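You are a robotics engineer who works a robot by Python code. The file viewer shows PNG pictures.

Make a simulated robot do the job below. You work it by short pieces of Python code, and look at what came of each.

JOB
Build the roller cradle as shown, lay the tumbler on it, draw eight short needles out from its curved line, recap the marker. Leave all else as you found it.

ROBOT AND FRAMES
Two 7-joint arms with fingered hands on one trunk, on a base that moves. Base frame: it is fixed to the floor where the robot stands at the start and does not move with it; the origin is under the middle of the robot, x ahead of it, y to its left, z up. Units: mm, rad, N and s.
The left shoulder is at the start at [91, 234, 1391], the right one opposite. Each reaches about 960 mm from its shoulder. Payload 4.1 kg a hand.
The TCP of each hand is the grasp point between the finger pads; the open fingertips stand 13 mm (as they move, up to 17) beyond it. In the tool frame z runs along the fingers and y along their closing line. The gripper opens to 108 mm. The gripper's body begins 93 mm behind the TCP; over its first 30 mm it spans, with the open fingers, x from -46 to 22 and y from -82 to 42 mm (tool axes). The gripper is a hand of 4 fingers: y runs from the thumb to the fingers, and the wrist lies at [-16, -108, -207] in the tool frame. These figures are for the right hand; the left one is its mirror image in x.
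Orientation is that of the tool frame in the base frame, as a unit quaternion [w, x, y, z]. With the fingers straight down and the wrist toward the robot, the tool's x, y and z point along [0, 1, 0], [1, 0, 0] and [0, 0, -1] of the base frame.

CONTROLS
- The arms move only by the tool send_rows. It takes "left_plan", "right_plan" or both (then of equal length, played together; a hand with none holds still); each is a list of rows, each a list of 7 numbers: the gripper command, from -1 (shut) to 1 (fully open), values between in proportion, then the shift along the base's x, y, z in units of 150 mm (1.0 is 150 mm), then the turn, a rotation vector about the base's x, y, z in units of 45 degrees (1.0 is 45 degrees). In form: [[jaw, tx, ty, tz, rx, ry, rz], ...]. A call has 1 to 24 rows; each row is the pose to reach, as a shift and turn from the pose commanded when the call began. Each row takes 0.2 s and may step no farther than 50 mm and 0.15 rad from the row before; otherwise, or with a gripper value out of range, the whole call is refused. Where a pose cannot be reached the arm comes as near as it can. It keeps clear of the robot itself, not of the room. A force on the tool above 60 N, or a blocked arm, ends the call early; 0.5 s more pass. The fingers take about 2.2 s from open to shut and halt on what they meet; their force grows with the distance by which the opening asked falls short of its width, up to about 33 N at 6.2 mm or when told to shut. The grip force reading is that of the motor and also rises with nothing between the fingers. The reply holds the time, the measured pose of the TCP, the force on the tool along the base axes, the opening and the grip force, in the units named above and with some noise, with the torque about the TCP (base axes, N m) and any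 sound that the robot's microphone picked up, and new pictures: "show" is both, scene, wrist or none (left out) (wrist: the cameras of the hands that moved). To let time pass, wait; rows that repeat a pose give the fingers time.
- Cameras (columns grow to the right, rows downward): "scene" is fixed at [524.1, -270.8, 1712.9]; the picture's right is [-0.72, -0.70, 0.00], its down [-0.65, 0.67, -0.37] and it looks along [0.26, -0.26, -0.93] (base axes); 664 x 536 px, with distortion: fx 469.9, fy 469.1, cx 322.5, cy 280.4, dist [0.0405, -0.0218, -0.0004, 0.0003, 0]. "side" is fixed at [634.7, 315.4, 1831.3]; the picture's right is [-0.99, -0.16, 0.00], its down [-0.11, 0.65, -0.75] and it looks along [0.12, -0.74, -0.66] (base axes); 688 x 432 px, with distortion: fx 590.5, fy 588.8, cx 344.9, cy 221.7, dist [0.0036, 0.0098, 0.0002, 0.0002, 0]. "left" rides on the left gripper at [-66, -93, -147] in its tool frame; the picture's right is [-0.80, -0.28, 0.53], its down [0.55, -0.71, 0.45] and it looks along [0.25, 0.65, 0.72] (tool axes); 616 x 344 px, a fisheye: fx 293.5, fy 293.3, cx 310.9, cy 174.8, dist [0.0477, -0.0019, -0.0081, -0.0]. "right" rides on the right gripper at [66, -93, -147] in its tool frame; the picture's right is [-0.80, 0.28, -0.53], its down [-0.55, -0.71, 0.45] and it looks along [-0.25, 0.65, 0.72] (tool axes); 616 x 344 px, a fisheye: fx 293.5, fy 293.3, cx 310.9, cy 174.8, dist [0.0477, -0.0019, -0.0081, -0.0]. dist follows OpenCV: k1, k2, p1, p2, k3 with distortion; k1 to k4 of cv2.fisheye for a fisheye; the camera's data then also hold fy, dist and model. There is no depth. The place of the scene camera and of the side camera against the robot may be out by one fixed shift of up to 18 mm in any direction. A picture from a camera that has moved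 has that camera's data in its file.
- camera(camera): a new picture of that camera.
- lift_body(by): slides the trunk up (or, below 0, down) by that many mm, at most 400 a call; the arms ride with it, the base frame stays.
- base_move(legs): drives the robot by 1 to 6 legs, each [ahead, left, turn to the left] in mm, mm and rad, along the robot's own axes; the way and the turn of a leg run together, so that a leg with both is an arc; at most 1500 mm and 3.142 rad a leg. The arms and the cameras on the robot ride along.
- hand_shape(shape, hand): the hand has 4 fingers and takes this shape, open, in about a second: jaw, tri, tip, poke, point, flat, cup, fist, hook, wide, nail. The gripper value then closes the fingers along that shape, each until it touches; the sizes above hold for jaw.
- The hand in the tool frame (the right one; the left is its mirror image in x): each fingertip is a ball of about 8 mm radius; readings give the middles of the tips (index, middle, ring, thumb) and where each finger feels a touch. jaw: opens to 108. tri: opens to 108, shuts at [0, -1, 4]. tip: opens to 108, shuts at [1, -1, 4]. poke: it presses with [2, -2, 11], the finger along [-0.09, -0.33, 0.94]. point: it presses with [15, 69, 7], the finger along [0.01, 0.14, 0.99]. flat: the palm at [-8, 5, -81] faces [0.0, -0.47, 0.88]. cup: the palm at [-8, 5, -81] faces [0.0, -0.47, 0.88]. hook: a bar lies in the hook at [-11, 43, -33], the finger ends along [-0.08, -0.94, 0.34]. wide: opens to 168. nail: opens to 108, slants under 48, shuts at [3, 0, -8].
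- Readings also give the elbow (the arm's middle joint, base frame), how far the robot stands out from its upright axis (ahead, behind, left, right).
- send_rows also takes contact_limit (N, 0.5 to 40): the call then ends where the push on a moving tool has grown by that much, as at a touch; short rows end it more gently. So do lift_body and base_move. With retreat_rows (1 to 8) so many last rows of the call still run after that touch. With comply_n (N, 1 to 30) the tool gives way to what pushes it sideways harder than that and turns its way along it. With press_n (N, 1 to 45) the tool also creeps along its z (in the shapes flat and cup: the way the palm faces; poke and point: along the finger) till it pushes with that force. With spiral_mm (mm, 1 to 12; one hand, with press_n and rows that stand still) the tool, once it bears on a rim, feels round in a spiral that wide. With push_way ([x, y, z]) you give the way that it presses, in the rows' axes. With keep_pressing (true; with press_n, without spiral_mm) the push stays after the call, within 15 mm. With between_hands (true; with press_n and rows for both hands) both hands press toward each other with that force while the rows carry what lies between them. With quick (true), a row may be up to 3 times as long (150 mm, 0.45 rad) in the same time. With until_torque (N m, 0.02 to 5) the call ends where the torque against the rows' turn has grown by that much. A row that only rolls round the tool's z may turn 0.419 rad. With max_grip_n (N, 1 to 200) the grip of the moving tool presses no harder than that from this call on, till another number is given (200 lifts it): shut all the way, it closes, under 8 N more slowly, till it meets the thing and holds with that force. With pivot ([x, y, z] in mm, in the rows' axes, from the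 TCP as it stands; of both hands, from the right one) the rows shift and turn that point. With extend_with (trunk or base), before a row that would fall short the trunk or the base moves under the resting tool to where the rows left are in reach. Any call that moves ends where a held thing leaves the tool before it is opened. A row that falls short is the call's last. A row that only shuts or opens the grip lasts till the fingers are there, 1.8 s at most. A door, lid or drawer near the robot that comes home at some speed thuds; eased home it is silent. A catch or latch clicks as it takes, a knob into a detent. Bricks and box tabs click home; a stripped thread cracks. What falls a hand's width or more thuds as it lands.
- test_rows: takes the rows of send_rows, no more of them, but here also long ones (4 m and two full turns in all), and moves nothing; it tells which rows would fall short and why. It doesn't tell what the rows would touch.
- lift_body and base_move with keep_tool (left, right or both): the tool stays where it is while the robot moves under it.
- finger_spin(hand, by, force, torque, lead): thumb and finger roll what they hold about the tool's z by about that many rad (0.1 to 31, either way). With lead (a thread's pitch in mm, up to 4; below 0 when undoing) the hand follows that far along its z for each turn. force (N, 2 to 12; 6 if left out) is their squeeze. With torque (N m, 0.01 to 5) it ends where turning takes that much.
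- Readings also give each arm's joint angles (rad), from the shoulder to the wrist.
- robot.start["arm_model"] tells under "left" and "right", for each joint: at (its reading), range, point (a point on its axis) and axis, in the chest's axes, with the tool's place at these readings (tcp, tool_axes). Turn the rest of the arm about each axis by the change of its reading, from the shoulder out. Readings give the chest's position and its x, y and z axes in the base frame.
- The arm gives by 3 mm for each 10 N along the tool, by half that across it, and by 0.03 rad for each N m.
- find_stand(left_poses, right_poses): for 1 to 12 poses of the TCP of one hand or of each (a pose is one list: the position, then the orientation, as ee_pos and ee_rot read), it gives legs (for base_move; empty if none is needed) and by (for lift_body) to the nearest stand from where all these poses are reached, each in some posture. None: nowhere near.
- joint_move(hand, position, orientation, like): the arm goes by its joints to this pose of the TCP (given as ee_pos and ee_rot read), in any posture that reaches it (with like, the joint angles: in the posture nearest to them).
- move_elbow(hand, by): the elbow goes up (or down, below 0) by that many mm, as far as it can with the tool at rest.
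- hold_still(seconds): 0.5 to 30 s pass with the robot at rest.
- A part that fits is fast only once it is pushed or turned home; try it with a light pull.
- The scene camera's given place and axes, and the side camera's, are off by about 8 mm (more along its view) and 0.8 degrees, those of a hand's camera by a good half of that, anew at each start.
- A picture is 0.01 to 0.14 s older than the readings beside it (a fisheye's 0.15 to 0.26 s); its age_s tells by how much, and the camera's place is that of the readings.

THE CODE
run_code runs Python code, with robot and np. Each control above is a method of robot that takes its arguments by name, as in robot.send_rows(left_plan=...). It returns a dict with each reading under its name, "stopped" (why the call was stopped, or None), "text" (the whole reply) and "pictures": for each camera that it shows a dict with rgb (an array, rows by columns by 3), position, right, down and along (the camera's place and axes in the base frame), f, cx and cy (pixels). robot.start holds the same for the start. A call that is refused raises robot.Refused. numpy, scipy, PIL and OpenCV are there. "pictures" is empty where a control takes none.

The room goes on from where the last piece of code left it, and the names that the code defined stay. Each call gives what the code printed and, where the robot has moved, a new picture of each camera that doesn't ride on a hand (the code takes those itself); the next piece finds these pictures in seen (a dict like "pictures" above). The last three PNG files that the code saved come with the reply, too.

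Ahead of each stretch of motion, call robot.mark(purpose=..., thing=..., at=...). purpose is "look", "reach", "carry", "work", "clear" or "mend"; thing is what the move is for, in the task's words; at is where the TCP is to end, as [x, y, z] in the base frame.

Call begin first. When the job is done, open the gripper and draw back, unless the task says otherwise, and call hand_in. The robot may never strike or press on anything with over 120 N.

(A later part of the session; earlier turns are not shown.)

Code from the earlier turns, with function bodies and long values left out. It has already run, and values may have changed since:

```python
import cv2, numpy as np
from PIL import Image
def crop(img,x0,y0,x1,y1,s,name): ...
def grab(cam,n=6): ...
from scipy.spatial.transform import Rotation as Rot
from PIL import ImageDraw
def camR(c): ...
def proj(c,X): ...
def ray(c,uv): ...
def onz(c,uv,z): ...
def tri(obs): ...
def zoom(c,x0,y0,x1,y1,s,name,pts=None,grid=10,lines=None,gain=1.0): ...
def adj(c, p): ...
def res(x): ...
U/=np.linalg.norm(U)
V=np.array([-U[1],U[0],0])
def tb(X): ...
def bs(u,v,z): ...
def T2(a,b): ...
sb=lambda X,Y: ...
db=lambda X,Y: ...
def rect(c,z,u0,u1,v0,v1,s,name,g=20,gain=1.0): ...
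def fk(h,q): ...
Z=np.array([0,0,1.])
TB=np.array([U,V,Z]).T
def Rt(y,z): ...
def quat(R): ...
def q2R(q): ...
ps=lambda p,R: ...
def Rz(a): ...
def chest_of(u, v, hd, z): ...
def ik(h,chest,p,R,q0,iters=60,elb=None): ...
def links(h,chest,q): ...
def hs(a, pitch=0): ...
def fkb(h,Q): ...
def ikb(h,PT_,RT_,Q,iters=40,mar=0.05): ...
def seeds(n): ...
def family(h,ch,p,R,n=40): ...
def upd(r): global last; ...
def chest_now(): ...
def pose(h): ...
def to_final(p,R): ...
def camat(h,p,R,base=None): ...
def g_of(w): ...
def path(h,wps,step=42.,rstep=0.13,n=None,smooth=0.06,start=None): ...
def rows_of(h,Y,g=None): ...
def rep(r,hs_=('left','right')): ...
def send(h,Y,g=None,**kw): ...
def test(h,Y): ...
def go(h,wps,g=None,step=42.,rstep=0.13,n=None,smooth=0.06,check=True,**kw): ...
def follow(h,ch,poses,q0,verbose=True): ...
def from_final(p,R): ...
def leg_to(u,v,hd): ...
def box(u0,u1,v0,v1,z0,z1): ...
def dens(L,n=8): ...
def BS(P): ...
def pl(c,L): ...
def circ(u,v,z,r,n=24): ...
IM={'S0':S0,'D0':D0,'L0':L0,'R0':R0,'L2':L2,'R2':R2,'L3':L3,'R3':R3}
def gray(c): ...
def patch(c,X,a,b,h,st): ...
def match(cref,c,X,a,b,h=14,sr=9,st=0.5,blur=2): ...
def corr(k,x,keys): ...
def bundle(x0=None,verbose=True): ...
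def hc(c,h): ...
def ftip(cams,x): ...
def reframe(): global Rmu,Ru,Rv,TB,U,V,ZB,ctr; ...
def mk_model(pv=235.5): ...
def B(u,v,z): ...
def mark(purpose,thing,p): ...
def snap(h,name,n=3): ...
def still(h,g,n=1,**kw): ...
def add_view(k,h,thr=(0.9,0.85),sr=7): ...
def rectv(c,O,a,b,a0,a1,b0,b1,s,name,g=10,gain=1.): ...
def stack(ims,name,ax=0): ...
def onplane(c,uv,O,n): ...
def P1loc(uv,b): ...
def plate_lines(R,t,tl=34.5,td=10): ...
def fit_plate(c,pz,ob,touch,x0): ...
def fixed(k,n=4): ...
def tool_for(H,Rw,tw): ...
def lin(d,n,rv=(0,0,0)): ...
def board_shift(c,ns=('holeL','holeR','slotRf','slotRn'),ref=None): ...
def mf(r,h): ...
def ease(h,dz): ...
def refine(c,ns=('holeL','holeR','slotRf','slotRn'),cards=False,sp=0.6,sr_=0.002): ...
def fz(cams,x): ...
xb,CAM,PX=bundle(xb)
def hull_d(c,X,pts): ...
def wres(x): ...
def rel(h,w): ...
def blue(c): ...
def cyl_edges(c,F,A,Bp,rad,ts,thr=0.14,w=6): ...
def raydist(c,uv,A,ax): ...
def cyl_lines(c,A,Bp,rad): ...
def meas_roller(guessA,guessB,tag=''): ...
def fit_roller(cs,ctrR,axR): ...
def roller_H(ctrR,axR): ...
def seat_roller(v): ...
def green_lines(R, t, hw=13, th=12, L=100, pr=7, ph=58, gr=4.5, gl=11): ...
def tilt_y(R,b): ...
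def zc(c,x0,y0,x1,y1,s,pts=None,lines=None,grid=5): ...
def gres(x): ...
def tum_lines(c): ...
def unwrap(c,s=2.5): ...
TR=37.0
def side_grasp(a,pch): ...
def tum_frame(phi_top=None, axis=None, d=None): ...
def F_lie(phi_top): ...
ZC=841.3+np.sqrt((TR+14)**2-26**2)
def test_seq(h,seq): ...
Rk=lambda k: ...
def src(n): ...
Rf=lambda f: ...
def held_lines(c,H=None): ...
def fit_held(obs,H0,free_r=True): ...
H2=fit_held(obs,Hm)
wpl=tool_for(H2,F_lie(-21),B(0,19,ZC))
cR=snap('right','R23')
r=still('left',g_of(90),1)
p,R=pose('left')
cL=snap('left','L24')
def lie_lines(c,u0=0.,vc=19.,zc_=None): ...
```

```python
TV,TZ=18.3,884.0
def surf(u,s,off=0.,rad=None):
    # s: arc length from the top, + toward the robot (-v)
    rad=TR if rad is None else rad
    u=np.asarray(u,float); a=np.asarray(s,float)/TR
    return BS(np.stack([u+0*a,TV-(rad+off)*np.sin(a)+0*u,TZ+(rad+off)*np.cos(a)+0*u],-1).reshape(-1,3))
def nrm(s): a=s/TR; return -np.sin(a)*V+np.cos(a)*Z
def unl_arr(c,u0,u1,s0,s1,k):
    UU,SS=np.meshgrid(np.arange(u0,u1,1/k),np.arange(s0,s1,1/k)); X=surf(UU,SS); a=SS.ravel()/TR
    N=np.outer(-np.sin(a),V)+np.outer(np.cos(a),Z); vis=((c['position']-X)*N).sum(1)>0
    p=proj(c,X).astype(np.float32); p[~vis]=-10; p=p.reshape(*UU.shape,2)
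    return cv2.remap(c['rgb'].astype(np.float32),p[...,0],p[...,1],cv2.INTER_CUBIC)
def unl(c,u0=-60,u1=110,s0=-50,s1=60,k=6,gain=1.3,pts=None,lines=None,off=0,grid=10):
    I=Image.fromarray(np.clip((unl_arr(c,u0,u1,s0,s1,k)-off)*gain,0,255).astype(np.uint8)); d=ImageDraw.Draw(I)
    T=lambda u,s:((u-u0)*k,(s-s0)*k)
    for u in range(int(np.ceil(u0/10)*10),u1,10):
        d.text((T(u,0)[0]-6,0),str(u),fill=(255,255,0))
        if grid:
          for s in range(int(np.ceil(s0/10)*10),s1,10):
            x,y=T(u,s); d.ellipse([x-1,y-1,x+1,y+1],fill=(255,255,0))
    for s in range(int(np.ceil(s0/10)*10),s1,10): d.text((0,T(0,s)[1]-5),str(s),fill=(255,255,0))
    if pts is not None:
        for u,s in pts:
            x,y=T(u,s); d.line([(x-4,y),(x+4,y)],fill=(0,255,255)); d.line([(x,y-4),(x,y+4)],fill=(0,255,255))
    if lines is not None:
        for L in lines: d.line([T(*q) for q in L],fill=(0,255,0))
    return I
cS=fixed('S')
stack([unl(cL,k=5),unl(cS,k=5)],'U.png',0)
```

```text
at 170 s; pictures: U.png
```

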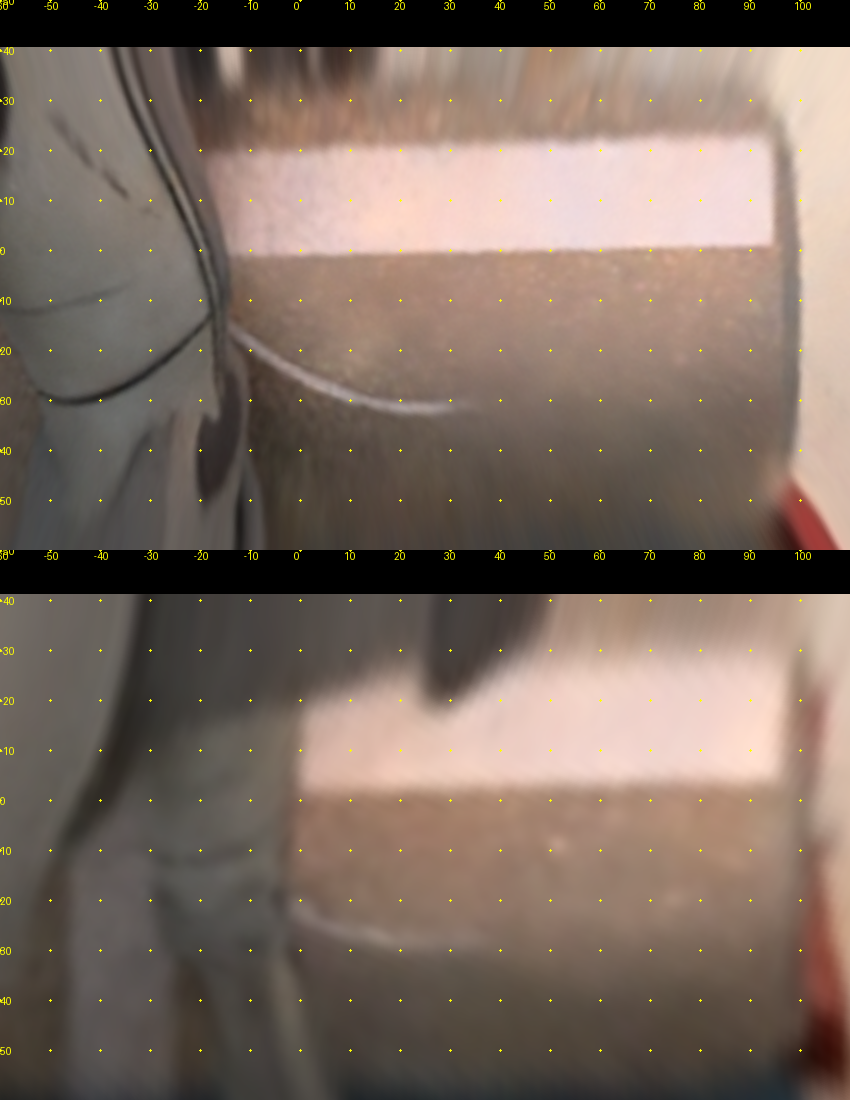

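```python
p,R=pose('left'); th=R@np.array([5.9,-52.7,2.1]); u_th=tb(p+th)[0]
def thumb_at(deg,rad): a=np.radians(deg); return B(u_th,TV-rad*np.sin(a),TZ+rad*np.cos(a))-th
mark('reach','tumbler',thumb_at(14,45))
r=go('left',[(thumb_at(58,56),R),(thumb_at(36,56),R),(thumb_at(14,51),R)],step=16)
r=send('left',lin((0,2.2,-8.7),6),contact_limit=1.5); print(r.get('heard'), r.get('left_touch'))
p,R=pose('left'); X=tb(p+R@np.array(r['left_fingertips'][3])); print(X, np.hypot(X[1]-TV,X[2]-TZ), np.degrees(np.arctan2(TV-X[1],X[2]-TZ)))
cL=snap('left','L25'); zoom(cL,100,90,560,344,3,'L.png',lines=lie_lines(cL,0,TV,TZ),grid=20,gain=1.3)
```

```text
test: every row is in reach
t 171.1 stopped: None
  left tcp [  4.9  59.6 921.7] y [-0.009  0.965 -0.263] z [ 0.424 -0.235 -0.875] F [-0.2 -0.2 -0.2] M [ 0.01  0.   -0.01] w 88.7 gf 0.0 el [-436.   39. 1092.] q [0.79, 0.58, -1.24, 2.06, 0.41, -1.45, 2.15]
   ["left joints allow a turn about the tool's z of: [6.283, -1.222]"]
t 172.5 stopped: stopped in row 5 (left hand): the force on the tool changed by as much as was asked; the commanded pose now lies on the row's line, as far along as the tool got
  left tcp [  3.3  60.3 918.4] y [-0.01   0.964 -0.266] z [ 0.425 -0.237 -0.874] F [ 0.2 -0.2  1.2] M [-0.09  0.02 -0.05] w 90.8 gf 0.1 el [-435.   36. 1093.] q [0.78, 0.58, -1.24, 2.05, 0.41, -1.44, 2.15]
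   ['left_touch: [-, -, -, [8.8, -49.9, 7.6]]', "left joints allow a turn about the tool's z of: [6.283, -1.222]", "stopped in row 5 (left hand): the force on the tool changed by as much as was asked; the commanded pose now lies on the row's line, as far along as the tool got"]
None [None, None, None, [8.8, -49.9, 7.6]]
[ -0.60134865   7.703203   927.33057875] 44.607523595288896 13.742354308098289
at 173 s; pictures: scene, side, L.png
```

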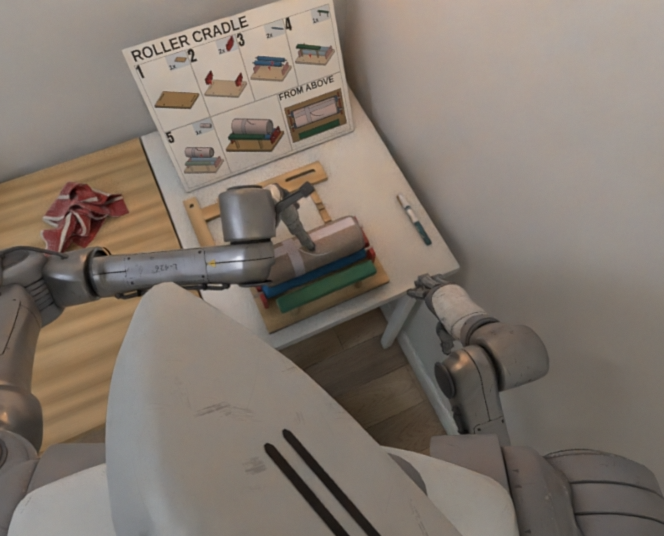

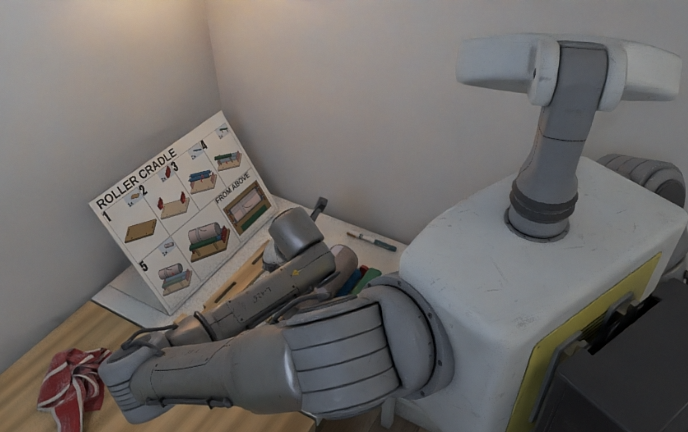

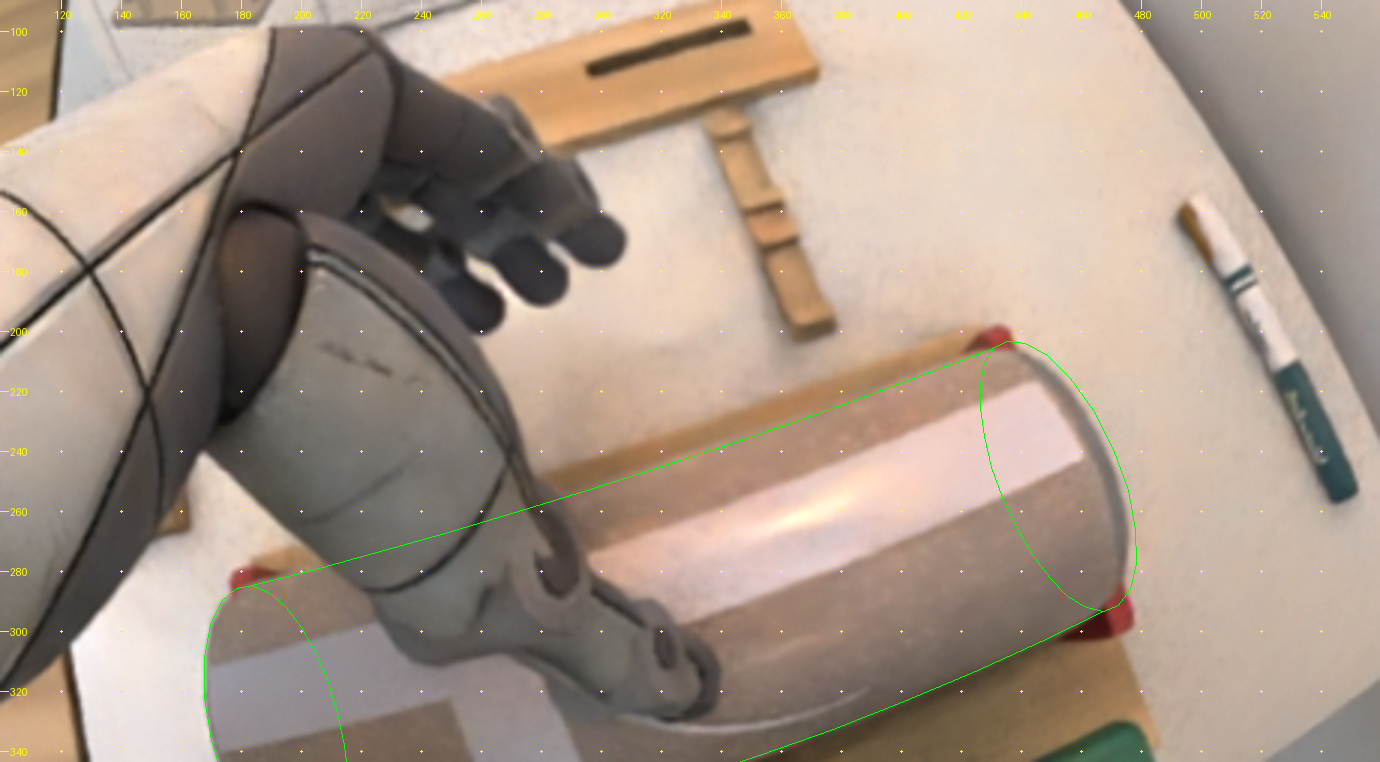

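```python
a0=np.radians(13.7); angs=np.radians(np.linspace(13.7,-14.3,8)[1:])
Y=np.array([np.r_[TB@np.array([0,-44.6*(np.sin(a)-np.sin(a0)),44.6*(np.cos(a)-np.cos(a0))]),0,0,0] for a in angs])
mark('work','tumbler',pose('left')[0]+Y[-1,:3])
r=send('left',np.vstack([np.zeros((1,6)),Y]),press_n=2.5,push_way=[0,0,-1]); print(r.get('heard'))
p,R=pose('left'); X=tb(p+R@np.array(r['left_fingertips'][3])); print(X, np.hypot(X[1]-TV,X[2]-TZ), np.degrees(np.arctan2(TV-X[1],X[2]-TZ)))
cL=snap('left','L26'); cS=fixed('S'); stack([unl(cL,k=5),unl(cS,k=5)],'U.png',0)
zoom(cL,100,90,560,344,3,'L.png',lines=lie_lines(cL,0,TV,TZ),grid=20,gain=1.3)
```

```text
t 174.6 stopped: None
  left tcp [  4.2  81.6 921.9] y [-0.009  0.961 -0.276] z [ 0.426 -0.246 -0.871] F [ 0.6 -3.2  7.1] M [-0.42  0.01  0.02] w 91.6 gf 0.0 el [-439.   41. 1097.] q [0.8, 0.6, -1.22, 2.01, 0.45, -1.4, 2.11]
   ['left_touch: [-, -, -, [11.8, -57.1, 9.4]]', "left joints allow a turn about the tool's z of: [6.283, -1.222]"]
None
[ -0.64635909  27.40182886 932.33485439] 49.1843617195908 -10.664358952291481
at 175 s; pictures: scene, side, U.png, L.png
```

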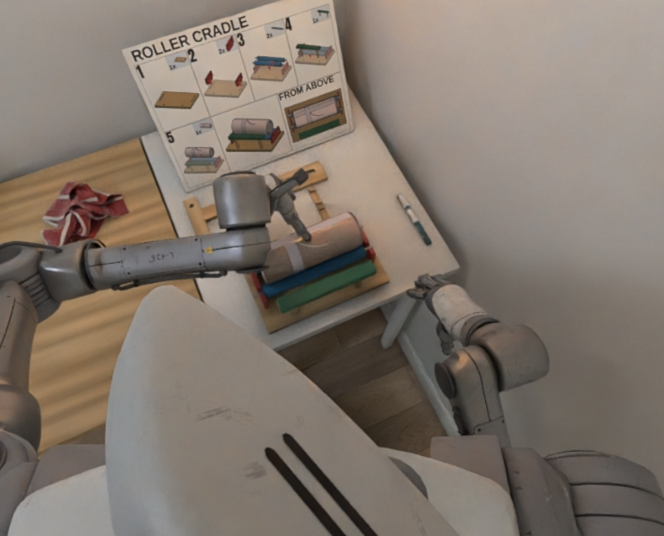

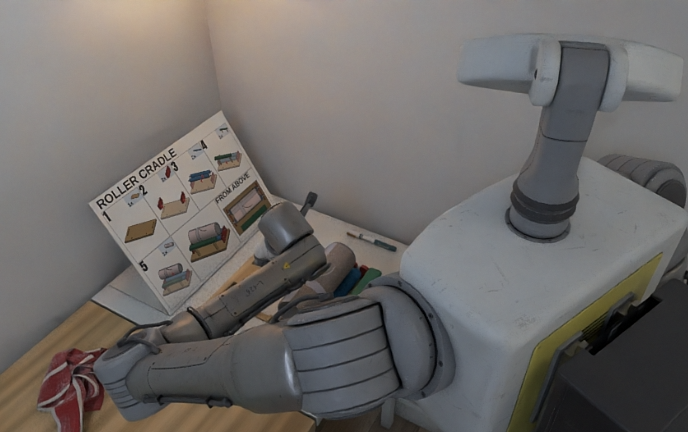

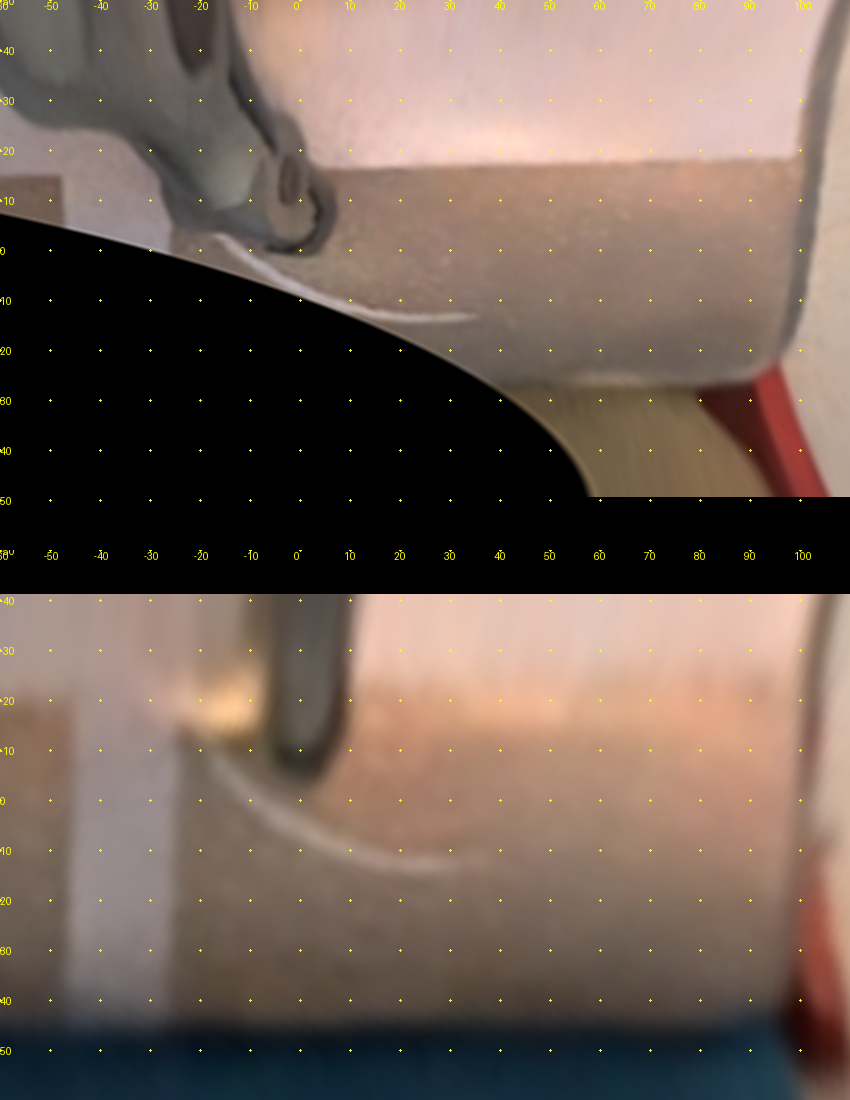

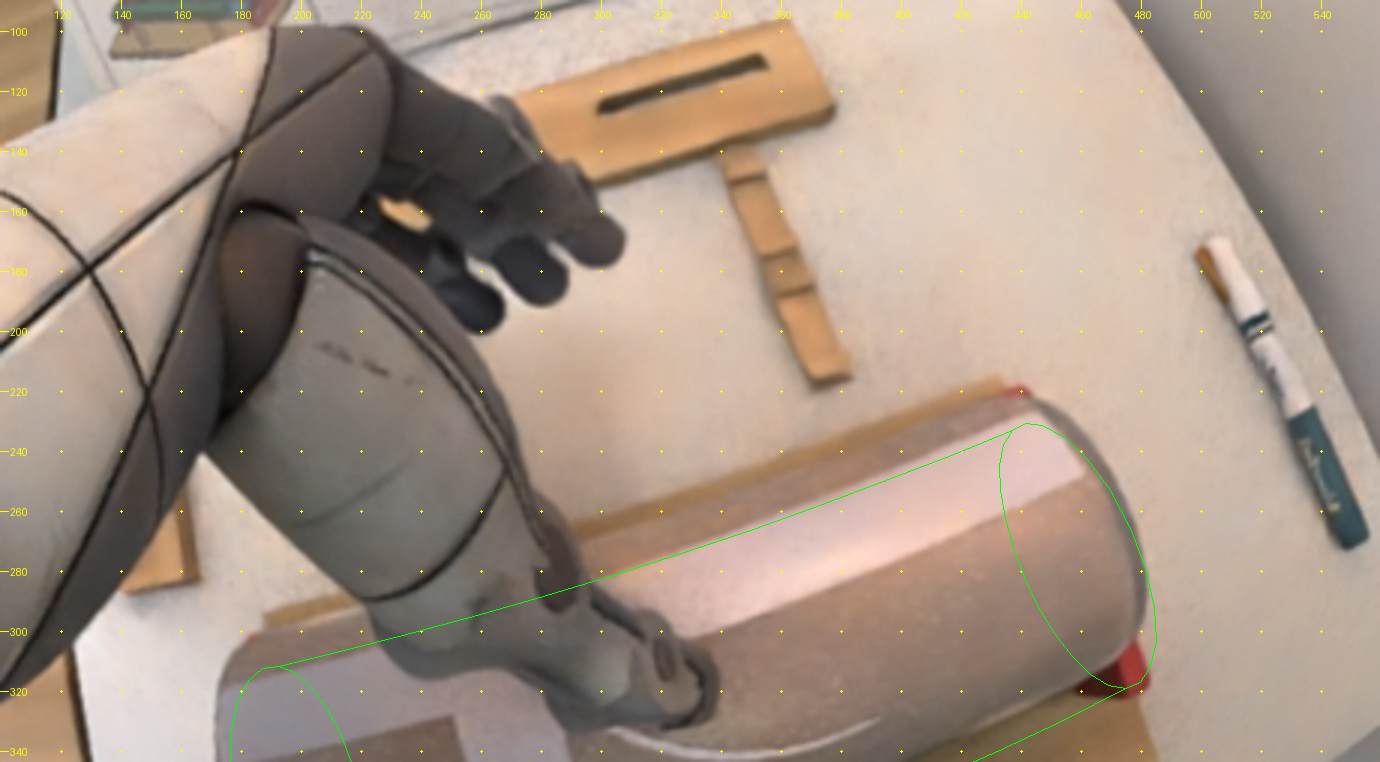

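```python
def thumb_roll(b):
    g0=np.radians(30.6); C=np.array([TV+51*(np.sin(g0)-np.sin(g0-b)),TZ+51*(np.cos(g0-b)-np.cos(g0))]); al=np.radians(13.7)-b*51/45
    return C+44.6*np.array([-np.sin(al),np.cos(al)])
bs=np.linspace(0.203,0,10); P=np.array([thumb_roll(b) for b in bs]); print(P.round(1))
D=P[1:]-P[0]
Y=np.array([np.r_[TB@np.array([0,d[0],d[1]]),0,0,0] for d in D])
mark('mend','tumbler',pose('left')[0]+Y[-1,:3])
r=send('left',Y,press_n=2.5,push_way=[0,0,-1]); print(r.get('heard'))
p,R=pose('left'); X=tb(p+R@np.array(r['left_fingertips'][3])); print(X, np.hypot(X[1]-TV,X[2]-TZ), np.degrees(np.arctan2(TV-X[1],X[2]-TZ)))
cL=snap('left','L27'); cS=fixed('S'); cR=snap('right','R27')
zoom(cL,100,90,560,344,3,'L.png',lines=lie_lines(cL,0,TV,TZ),grid=20,gain=1.3)
zoom(cR,80,0,400,160,4,'R.png',lines=lie_lines(cR,0,TV,TZ),grid=20,gain=1.5)
```

```text
[[ 27.3 932.9]
 [ 25.1 932.5]
 [ 22.8 932.1]
 [ 20.6 931.5]
 [ 18.5 931. ]
 [ 16.3 930.3]
 [ 14.1 929.7]
 [ 12.  928.9]
 [  9.8 928.2]
 [  7.7 927.3]]
t 176.9 stopped: None
  left tcp [  4.3  63.  920.7] y [-0.01   0.964 -0.267] z [ 0.423 -0.238 -0.875] F [0.6 0.8 2.1] M [-0.1   0.01  0.02] w 90.7 gf 0.0 el [-437.   38. 1090.] q [0.78, 0.58, -1.23, 2.05, 0.41, -1.45, 2.14]
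   ['left_touch: [-, -, -, [8.3, -47.5, 9.1]]', "left joints allow a turn about the tool's z of: [6.283, -1.222]"]
None
[  0.47461652  13.87671649 928.2066631 ] 44.42740708021303 5.713951662112327
at 177 s; pictures: scene, side, L.png, R.png
```

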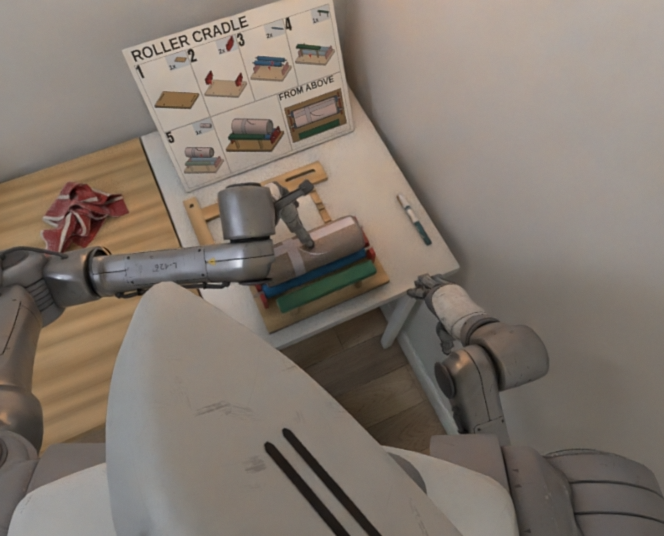

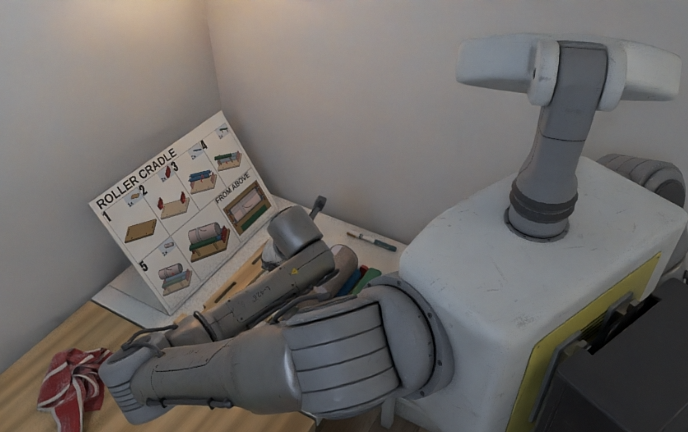

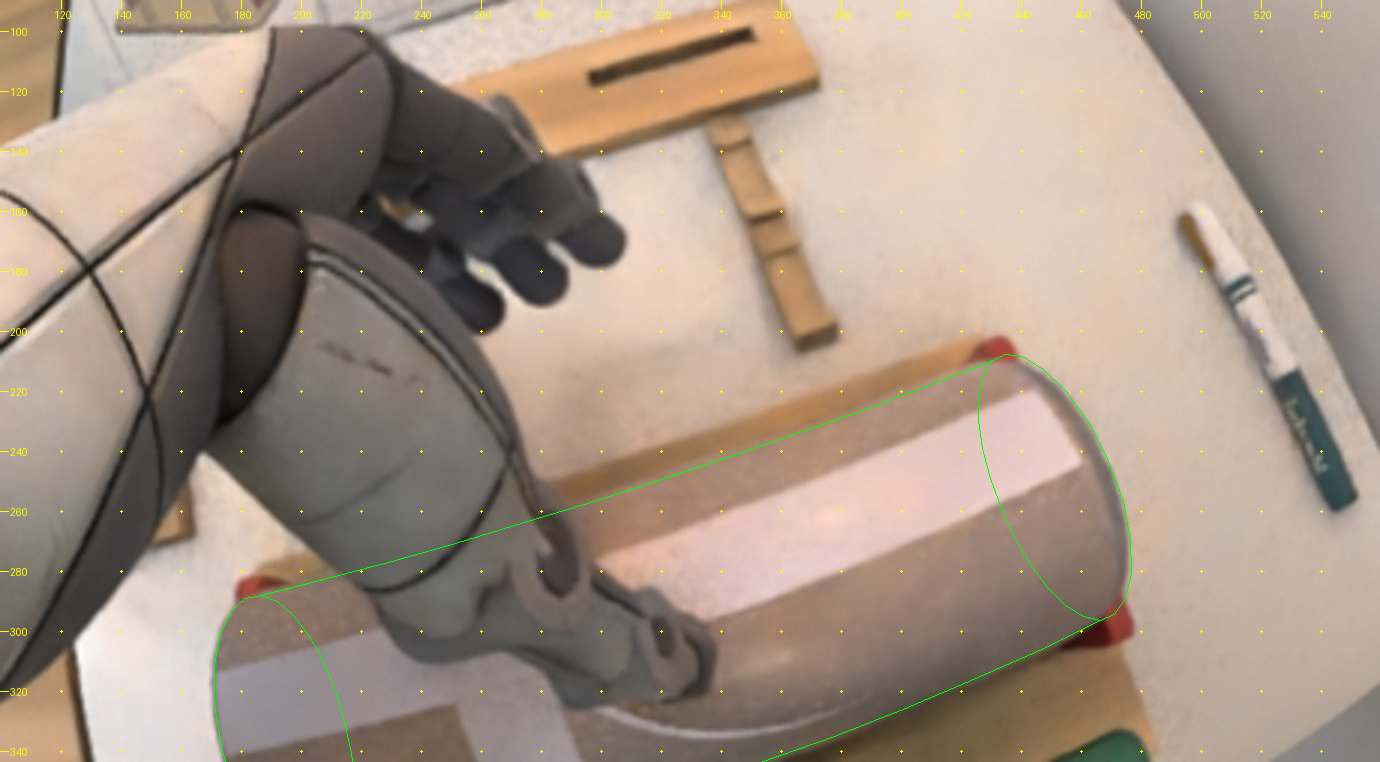

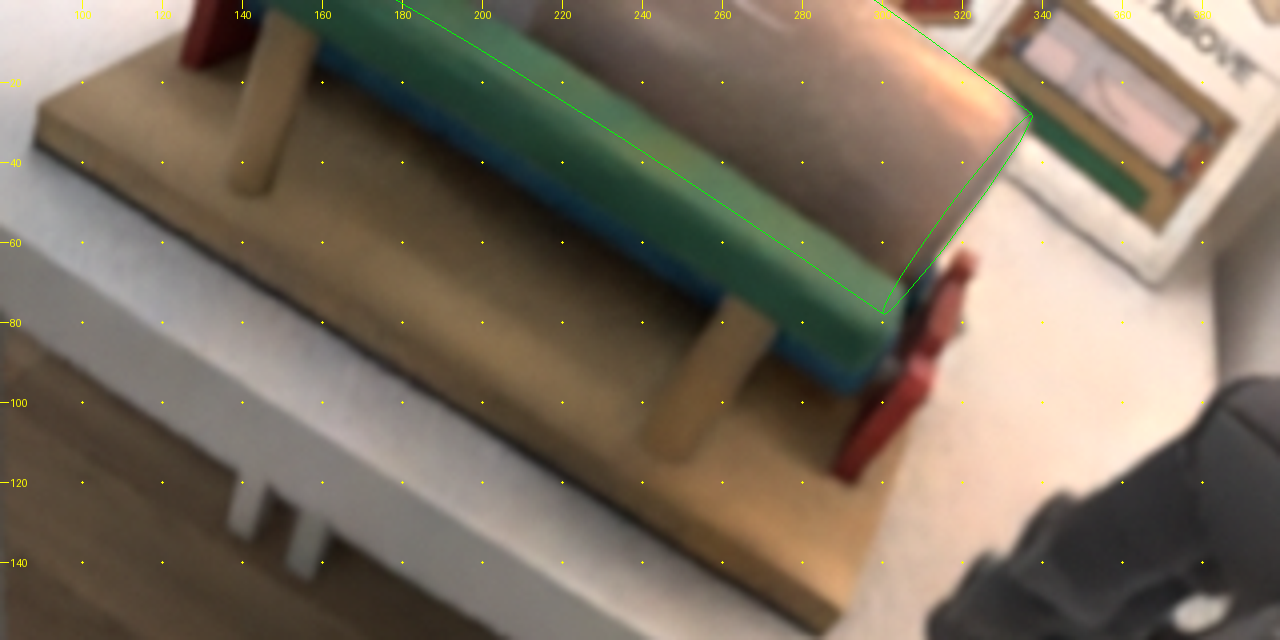

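```python
def R_tau(tau,pitch=5):
    t=np.radians(tau); pt=np.radians(pitch)
    y=np.array([0,np.cos(t),-np.sin(t)]); z0=np.array([0,-np.sin(t),-np.cos(t)]); z=z0*np.cos(pt)+np.array([1,0,0])*np.sin(pt)
    return Rt(y,z)
def grip_pose(tau,dz=0,u=12): 
    R=R_tau(tau); return B(u,TV,TZ+dz)-R@np.array([0,0.3,3.8]),R
w0=grip_pose(2); w1=grip_pose(28,3)
print(tb(w0[0]),tb(w1[0]))
for t in ([-8.5,43,4.5],[10.7,43,4.3],[27.3,43,0],[-8.5,51,4.5],[10.7,51,4.3],[27.3,51,0]):
    w=grip_pose(28); X=tb(w[0]+w[1]@np.array(t)); print(X.round(1),np.hypot(X[1]-44.3,X[2]-840.3).round(1))
p,R=pose('left')
test_seq('left',[('a',w0[0]+Z*50,w0[1]),('b',*w0),('c',*w1)])
mark('reach','tumbler',w0[0])
r=go('left',[(p+TB@np.array([0,-6,9]),R),(w0[0]+Z*45+V*3,w0[1]),(w0[0]+Z*22,w0[1]),w0],g=g_of(87),step=22,rstep=0.1)
print(r.get('heard'), r['left_fingertips'])
cL=snap('left','L28'); zoom(cL,100,90,560,344,3,'L.png',lines=lie_lines(cL,0,TV,TZ),grid=20,gain=1.3)
```

```text
[ 11.66880818  18.13229619 887.79370365] [ 11.66880818  19.81231903 890.48327477]
[ 20.5  56.  864. ] 26.4
[  1.4  55.3 862.7] 25.0
[-15.5  56.7 865.2] 27.8
[ 20.5  63.1 860.2] 27.4
[  1.4  62.4 858.9] 26.0
[-15.5  63.7 861.4] 28.7
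test: every row is in reach
test: every row is in reach
t 179.5 stopped: None
  left tcp [ 10.7  17.5 888.5] y [ 0.004  0.999 -0.034] z [ 0.095 -0.034 -0.995] F [-0.8  0.4 -0.2] M [-0.01  0.01  0.  ] w 85.4 gf 0.1 el [-343.   34. 1092.] q [0.91, 0.38, -1.48, 1.96, 0.33, -1.81, 2.14]
   ["left joints allow a turn about the tool's z of: [5.236, -0.873]"]
None [[-9.3, 51.0, 3.2], [8.1, 51.2, 3.9], [27.0, 52.2, -0.3], [6.0, -51.4, 1.5]]
at 179 s; pictures: scene, side, L.png
```

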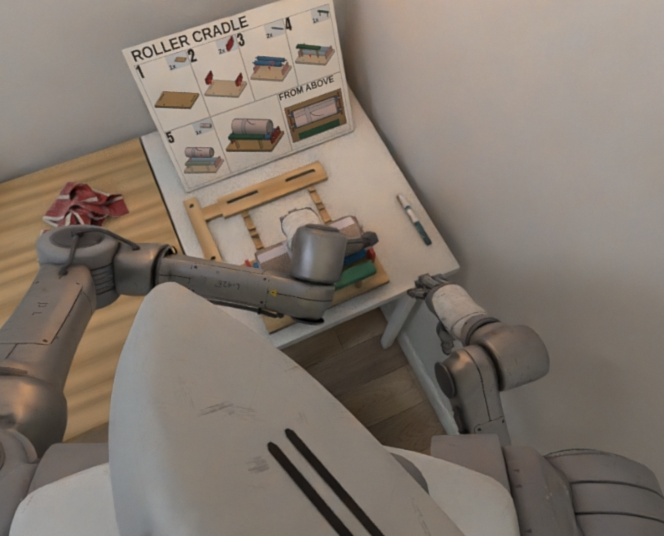

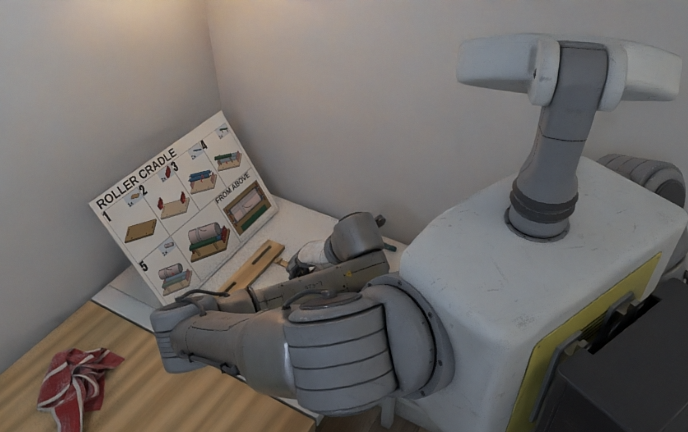

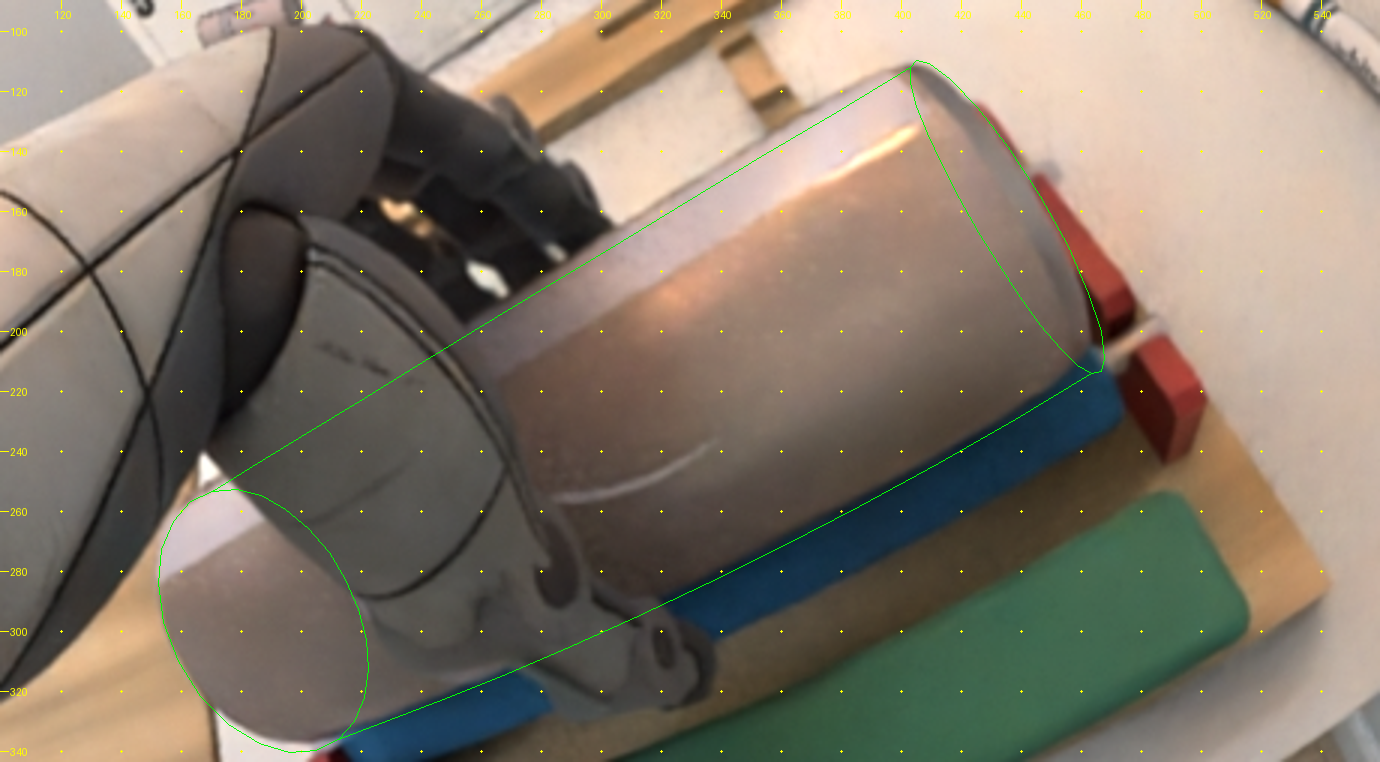

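```python
r=still('left',-1.0,1,max_grip_n=22); print(r.get('heard'))
p,R=pose('left'); C0=B(tb(p)[0],TV,TZ)
def turn(deg,dz):
    Q=Rot.from_rotvec(-U*np.radians(deg)).as_matrix(); return C0+Z*dz+Q@(p-C0),Q@R
print((TB.T@turn(26,0)[1]).round(2))
mark('carry','tumbler',turn(26,0)[0])
Y=np.array([rel('left',turn(d,dz)) for d,dz in [(0,2),(1,4),(5,4.5),(11,4.5),(17,4.5),(23,4.5),(26,4),(26,3.2)]])
r=send('left',Y); print(r.get('heard'))
cL=snap('left','L29'); zoom(cL,100,90,560,344,3,'L.png',lines=lie_lines(cL,0,TV,TZ+3),grid=20,gain=1.3)
```

```text
t 180.6 stopped: None
  left tcp [ 10.5  17.2 888.6] y [ 0.004  0.999 -0.034] z [ 0.095 -0.034 -0.995] F [-0.9  0.1 -0.8] M [ 0.02 -0.02 -0.02] w 69.9 gf 22.0 el [-343.   34. 1092.] q [0.91, 0.38, -1.48, 1.96, 0.33, -1.81, 2.14]
   ['left_mean force: [-0.07, -0.03, 0.18]', 'left_touch: [[-9.3, 39.1, 4.7], [8.9, 38.5, 2.6], [26.7, 38.3, 0.9], [4.7, -36.0, 3.1]]', 'right_mean force: [0.09, -0.04, -0.36]', "left joints allow a turn about the tool's z of: [5.236, -0.873]"]
None
[[-1.    0.    0.1 ]
 [-0.04  0.88 -0.47]
 [-0.09 -0.47 -0.88]]
t 182.7 stopped: None
  left tcp [ 12.6  17.6 889.4] y [ 0.002  0.883 -0.469] z [ 0.097 -0.467 -0.879] F [-0.2  0.2 -1.9] M [0.   0.02 0.02] w 65.9 gf 22.4 el [-368.   41. 1098.] q [0.88, 0.43, -1.21, 1.89, 0.79, -1.64, 1.94]
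   ['left_touch: [[-9.1, 38.6, 5.0], [9.3, 38.7, 3.4], [26.4, 38.2, 1.0], [3.9, -35.3, 3.5]]', "left joints allow a turn about the tool's z of: [4.363, -1.222]"]
None
at 183 s; pictures: scene, side, L.png
```

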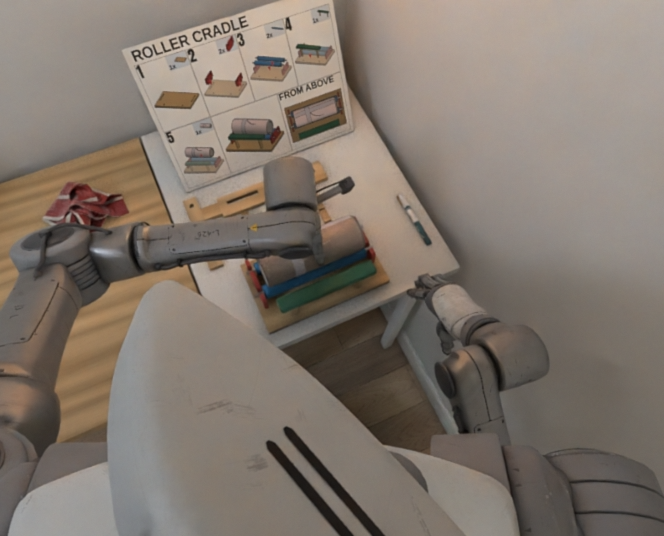

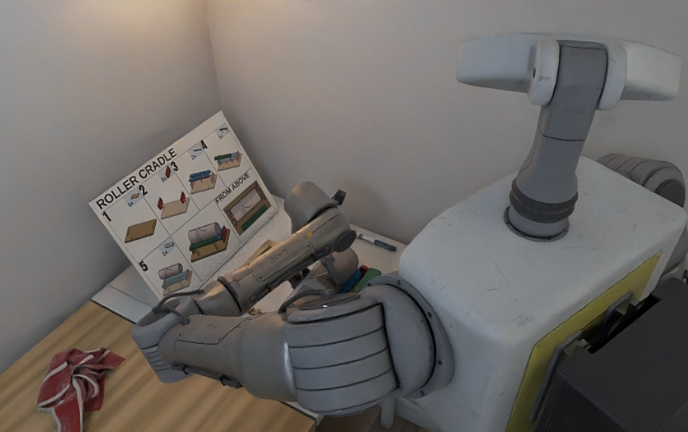

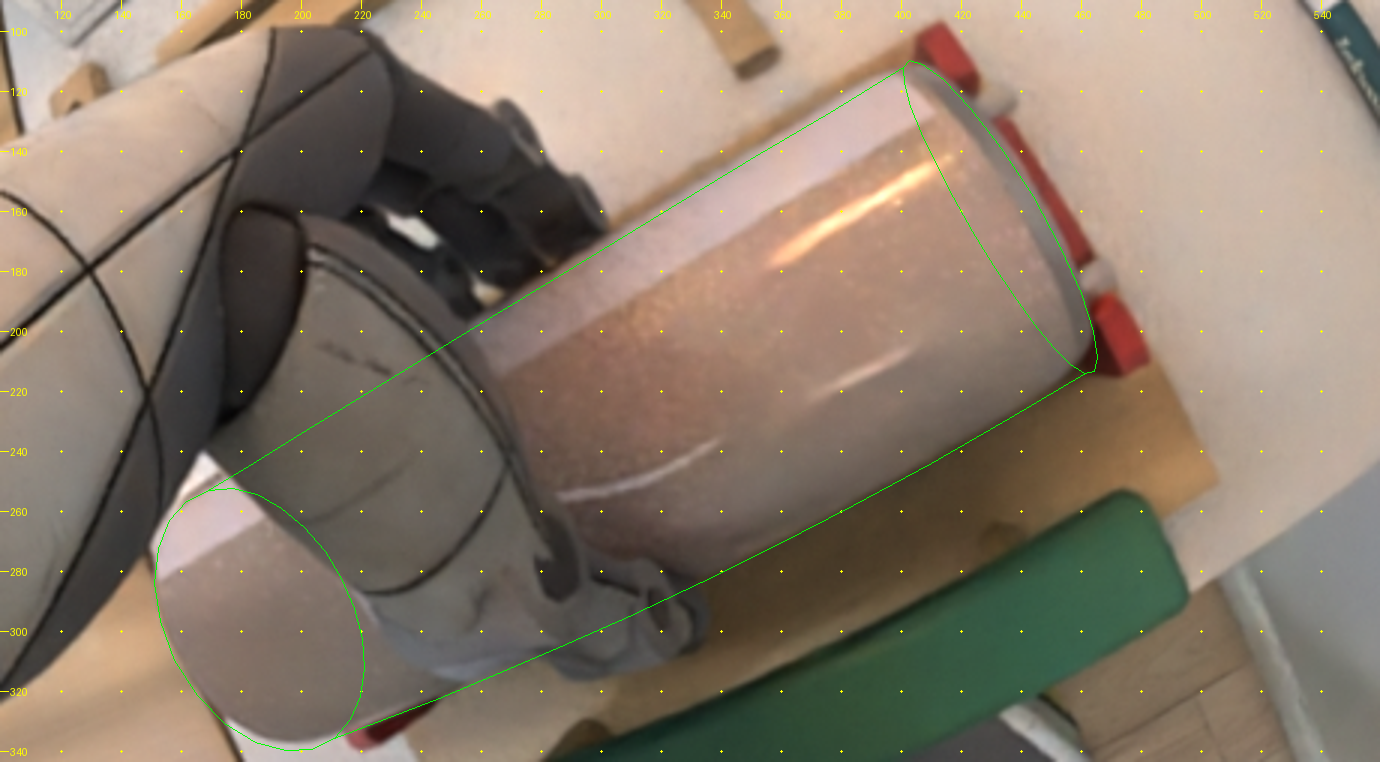

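```python
f,r=ease('left',-2.0); print(r.get('left_touch'), tb(pose('left')[0]))
```

```text
dz -2.0 z 888.8 F [-0.12  0.35 -1.94] [-0.2 -0.2 -2.6] None None
[[-9.3, 38.5, 4.2], [10.7, 39.1, 3.9], [27.4, 38.7, 1.2], [3.5, -36.2, 3.0]] [ 11.14880669  18.84575347 888.8       ]
at 184 s; pictures: scene, side
```

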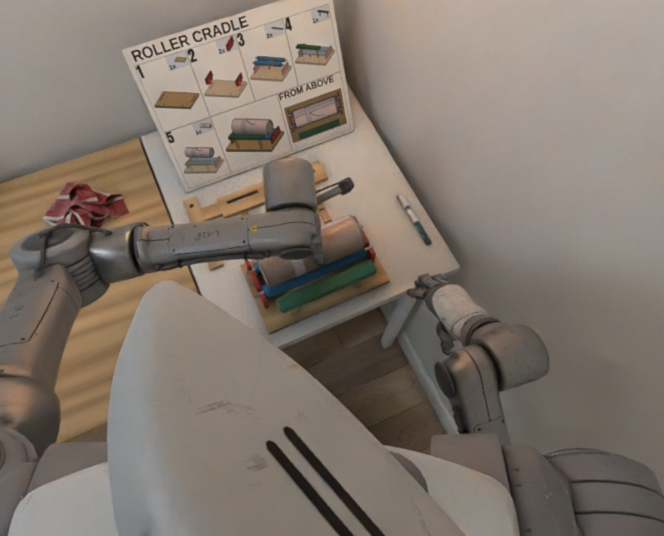

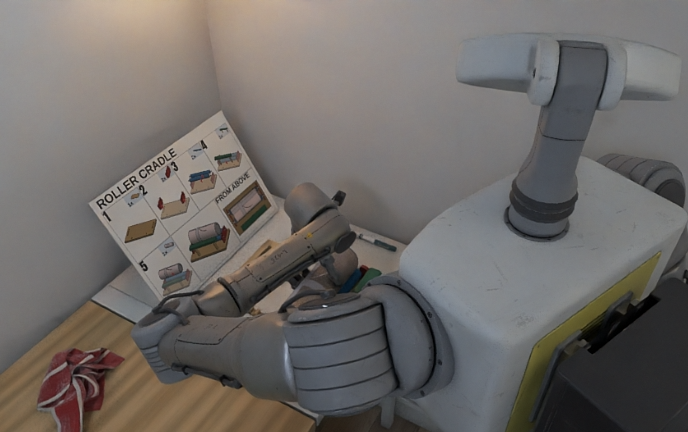

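```python
Y=np.array([[0,0,-1.1,0,0,0]]*3,float)
r=send('left',Y,g=[-1,-1,g_of(88)]); print(r.get('heard'), r['left_fingertips'])
cL=snap('left','L30'); cS=fixed('S'); zoom(cL,100,90,560,344,3,'L.png',lines=lie_lines(cL,0,TV,TZ),grid=20,gain=1.3)
```

```text
t 185.9 stopped: None
  left tcp [ 11.1  18.8 886.5] y [ 0.002  0.883 -0.469] z [ 0.097 -0.467 -0.879] F [-0.2  0.6  0.2] M [-0.04 -0.01  0.03] w 90.4 gf 0.0 el [-369.   40. 1097.] q [0.88, 0.43, -1.21, 1.88, 0.79, -1.64, 1.94]
   ['left_mean force: [0.12, 0.63, 0.54]', 'right_mean force: [0.04, 0.19, -0.04]', "left joints allow a turn about the tool's z of: [4.363, -1.222]"]
None [[-9.2, 51.7, 4.1], [9.9, 51.7, 4.8], [27.0, 53.8, -0.7], [6.3, -52.0, 2.6]]
at 186 s; pictures: scene, side, L.png
```

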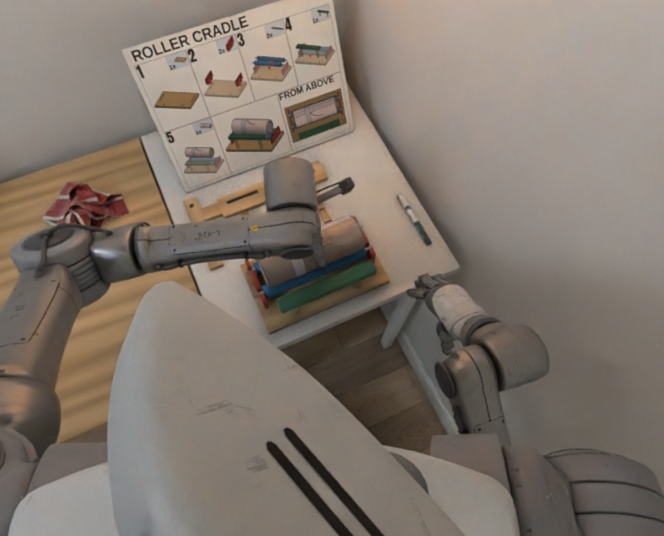

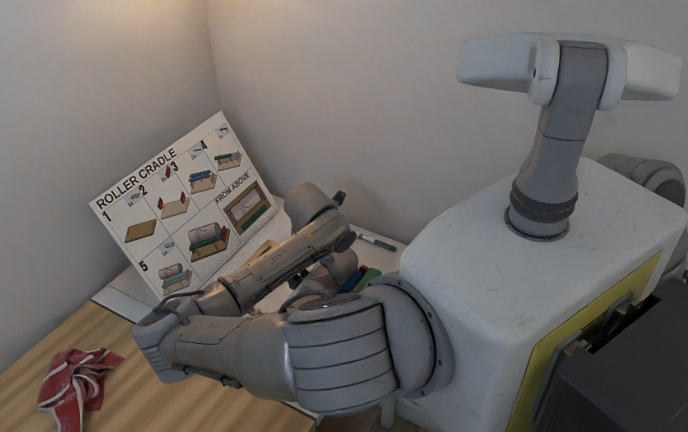

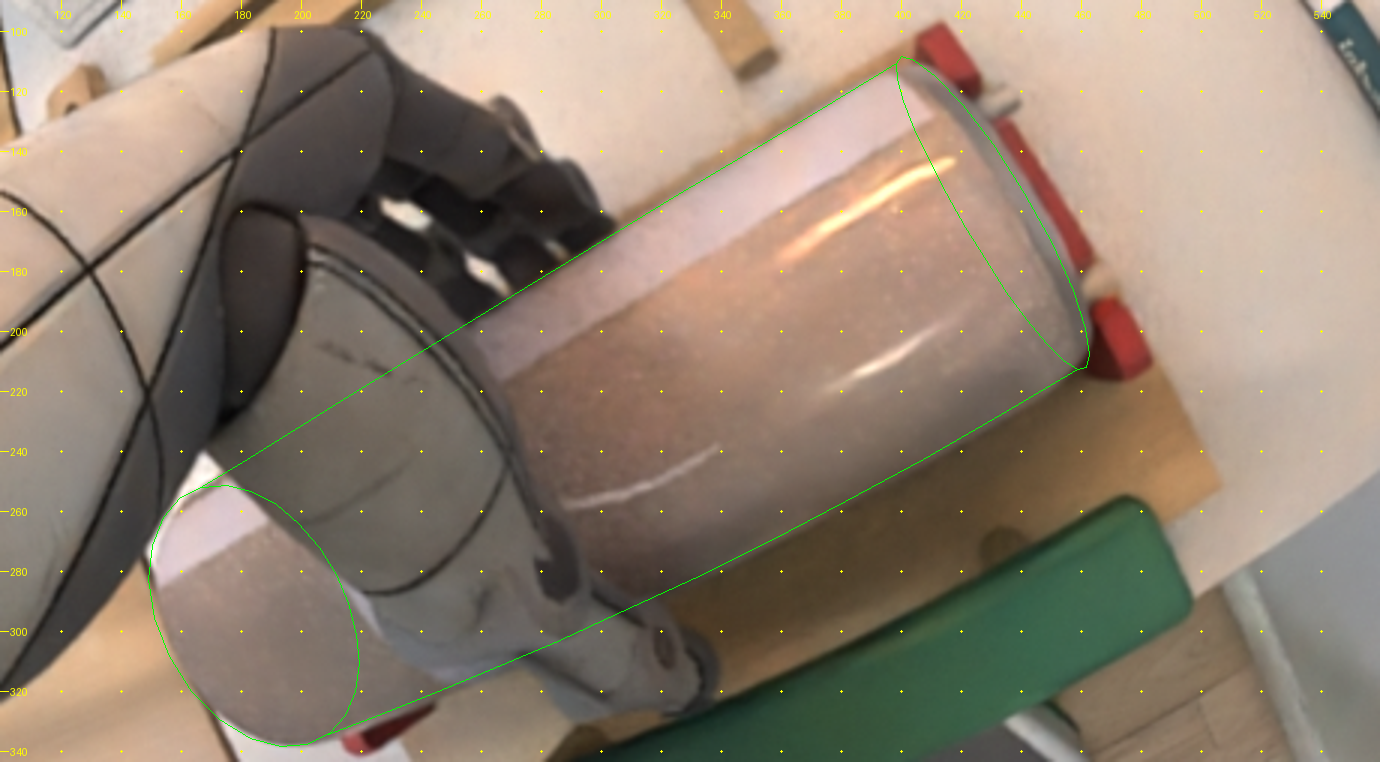

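```python
def look_at(c,X,hw,hh,s,lines=None,pts=None,grid=10):
    q=proj(c,[X])[0]; x0=int(max(0,min(q[0]-hw,c['rgb'].shape[1]-2*hw))); y0=int(max(0,min(q[1]-hh,c['rgb'].shape[0]-2*hh)))
    return zc(c,x0,y0,x0+2*hw,y0+2*hh,s,lines=lines,pts=pts,grid=grid)
MA,MB=B(251.5,-40,809.5),B(251.5,99,809.5)
cs=[hc(IM[k],'left') for k in ('L24','L26','L19')]
ims=[look_at(c,(MA+MB)/2,45,65,6,lines=cyl_lines(c,MA,MB,7)[:2]) for c in cs]
stack(ims,'A.png',1)
cD0=CAM.get('D0'); print(CAM.keys())
stack([look_at(cS,(MA+MB)/2,35,35,11,lines=cyl_lines(cS,MA,MB,7)[:2]),look_at(fixed('D'),(MA+MB)/2,35,35,11)],'B.png',1)
```

```text
dict_keys(['S0', 'D0', 'L0', 'R0', 'L2', 'R2', 'L3', 'R3', 'L4', 'L6', 'L10', 'L11'])
at 186 s; pictures: A.png, B.png
```

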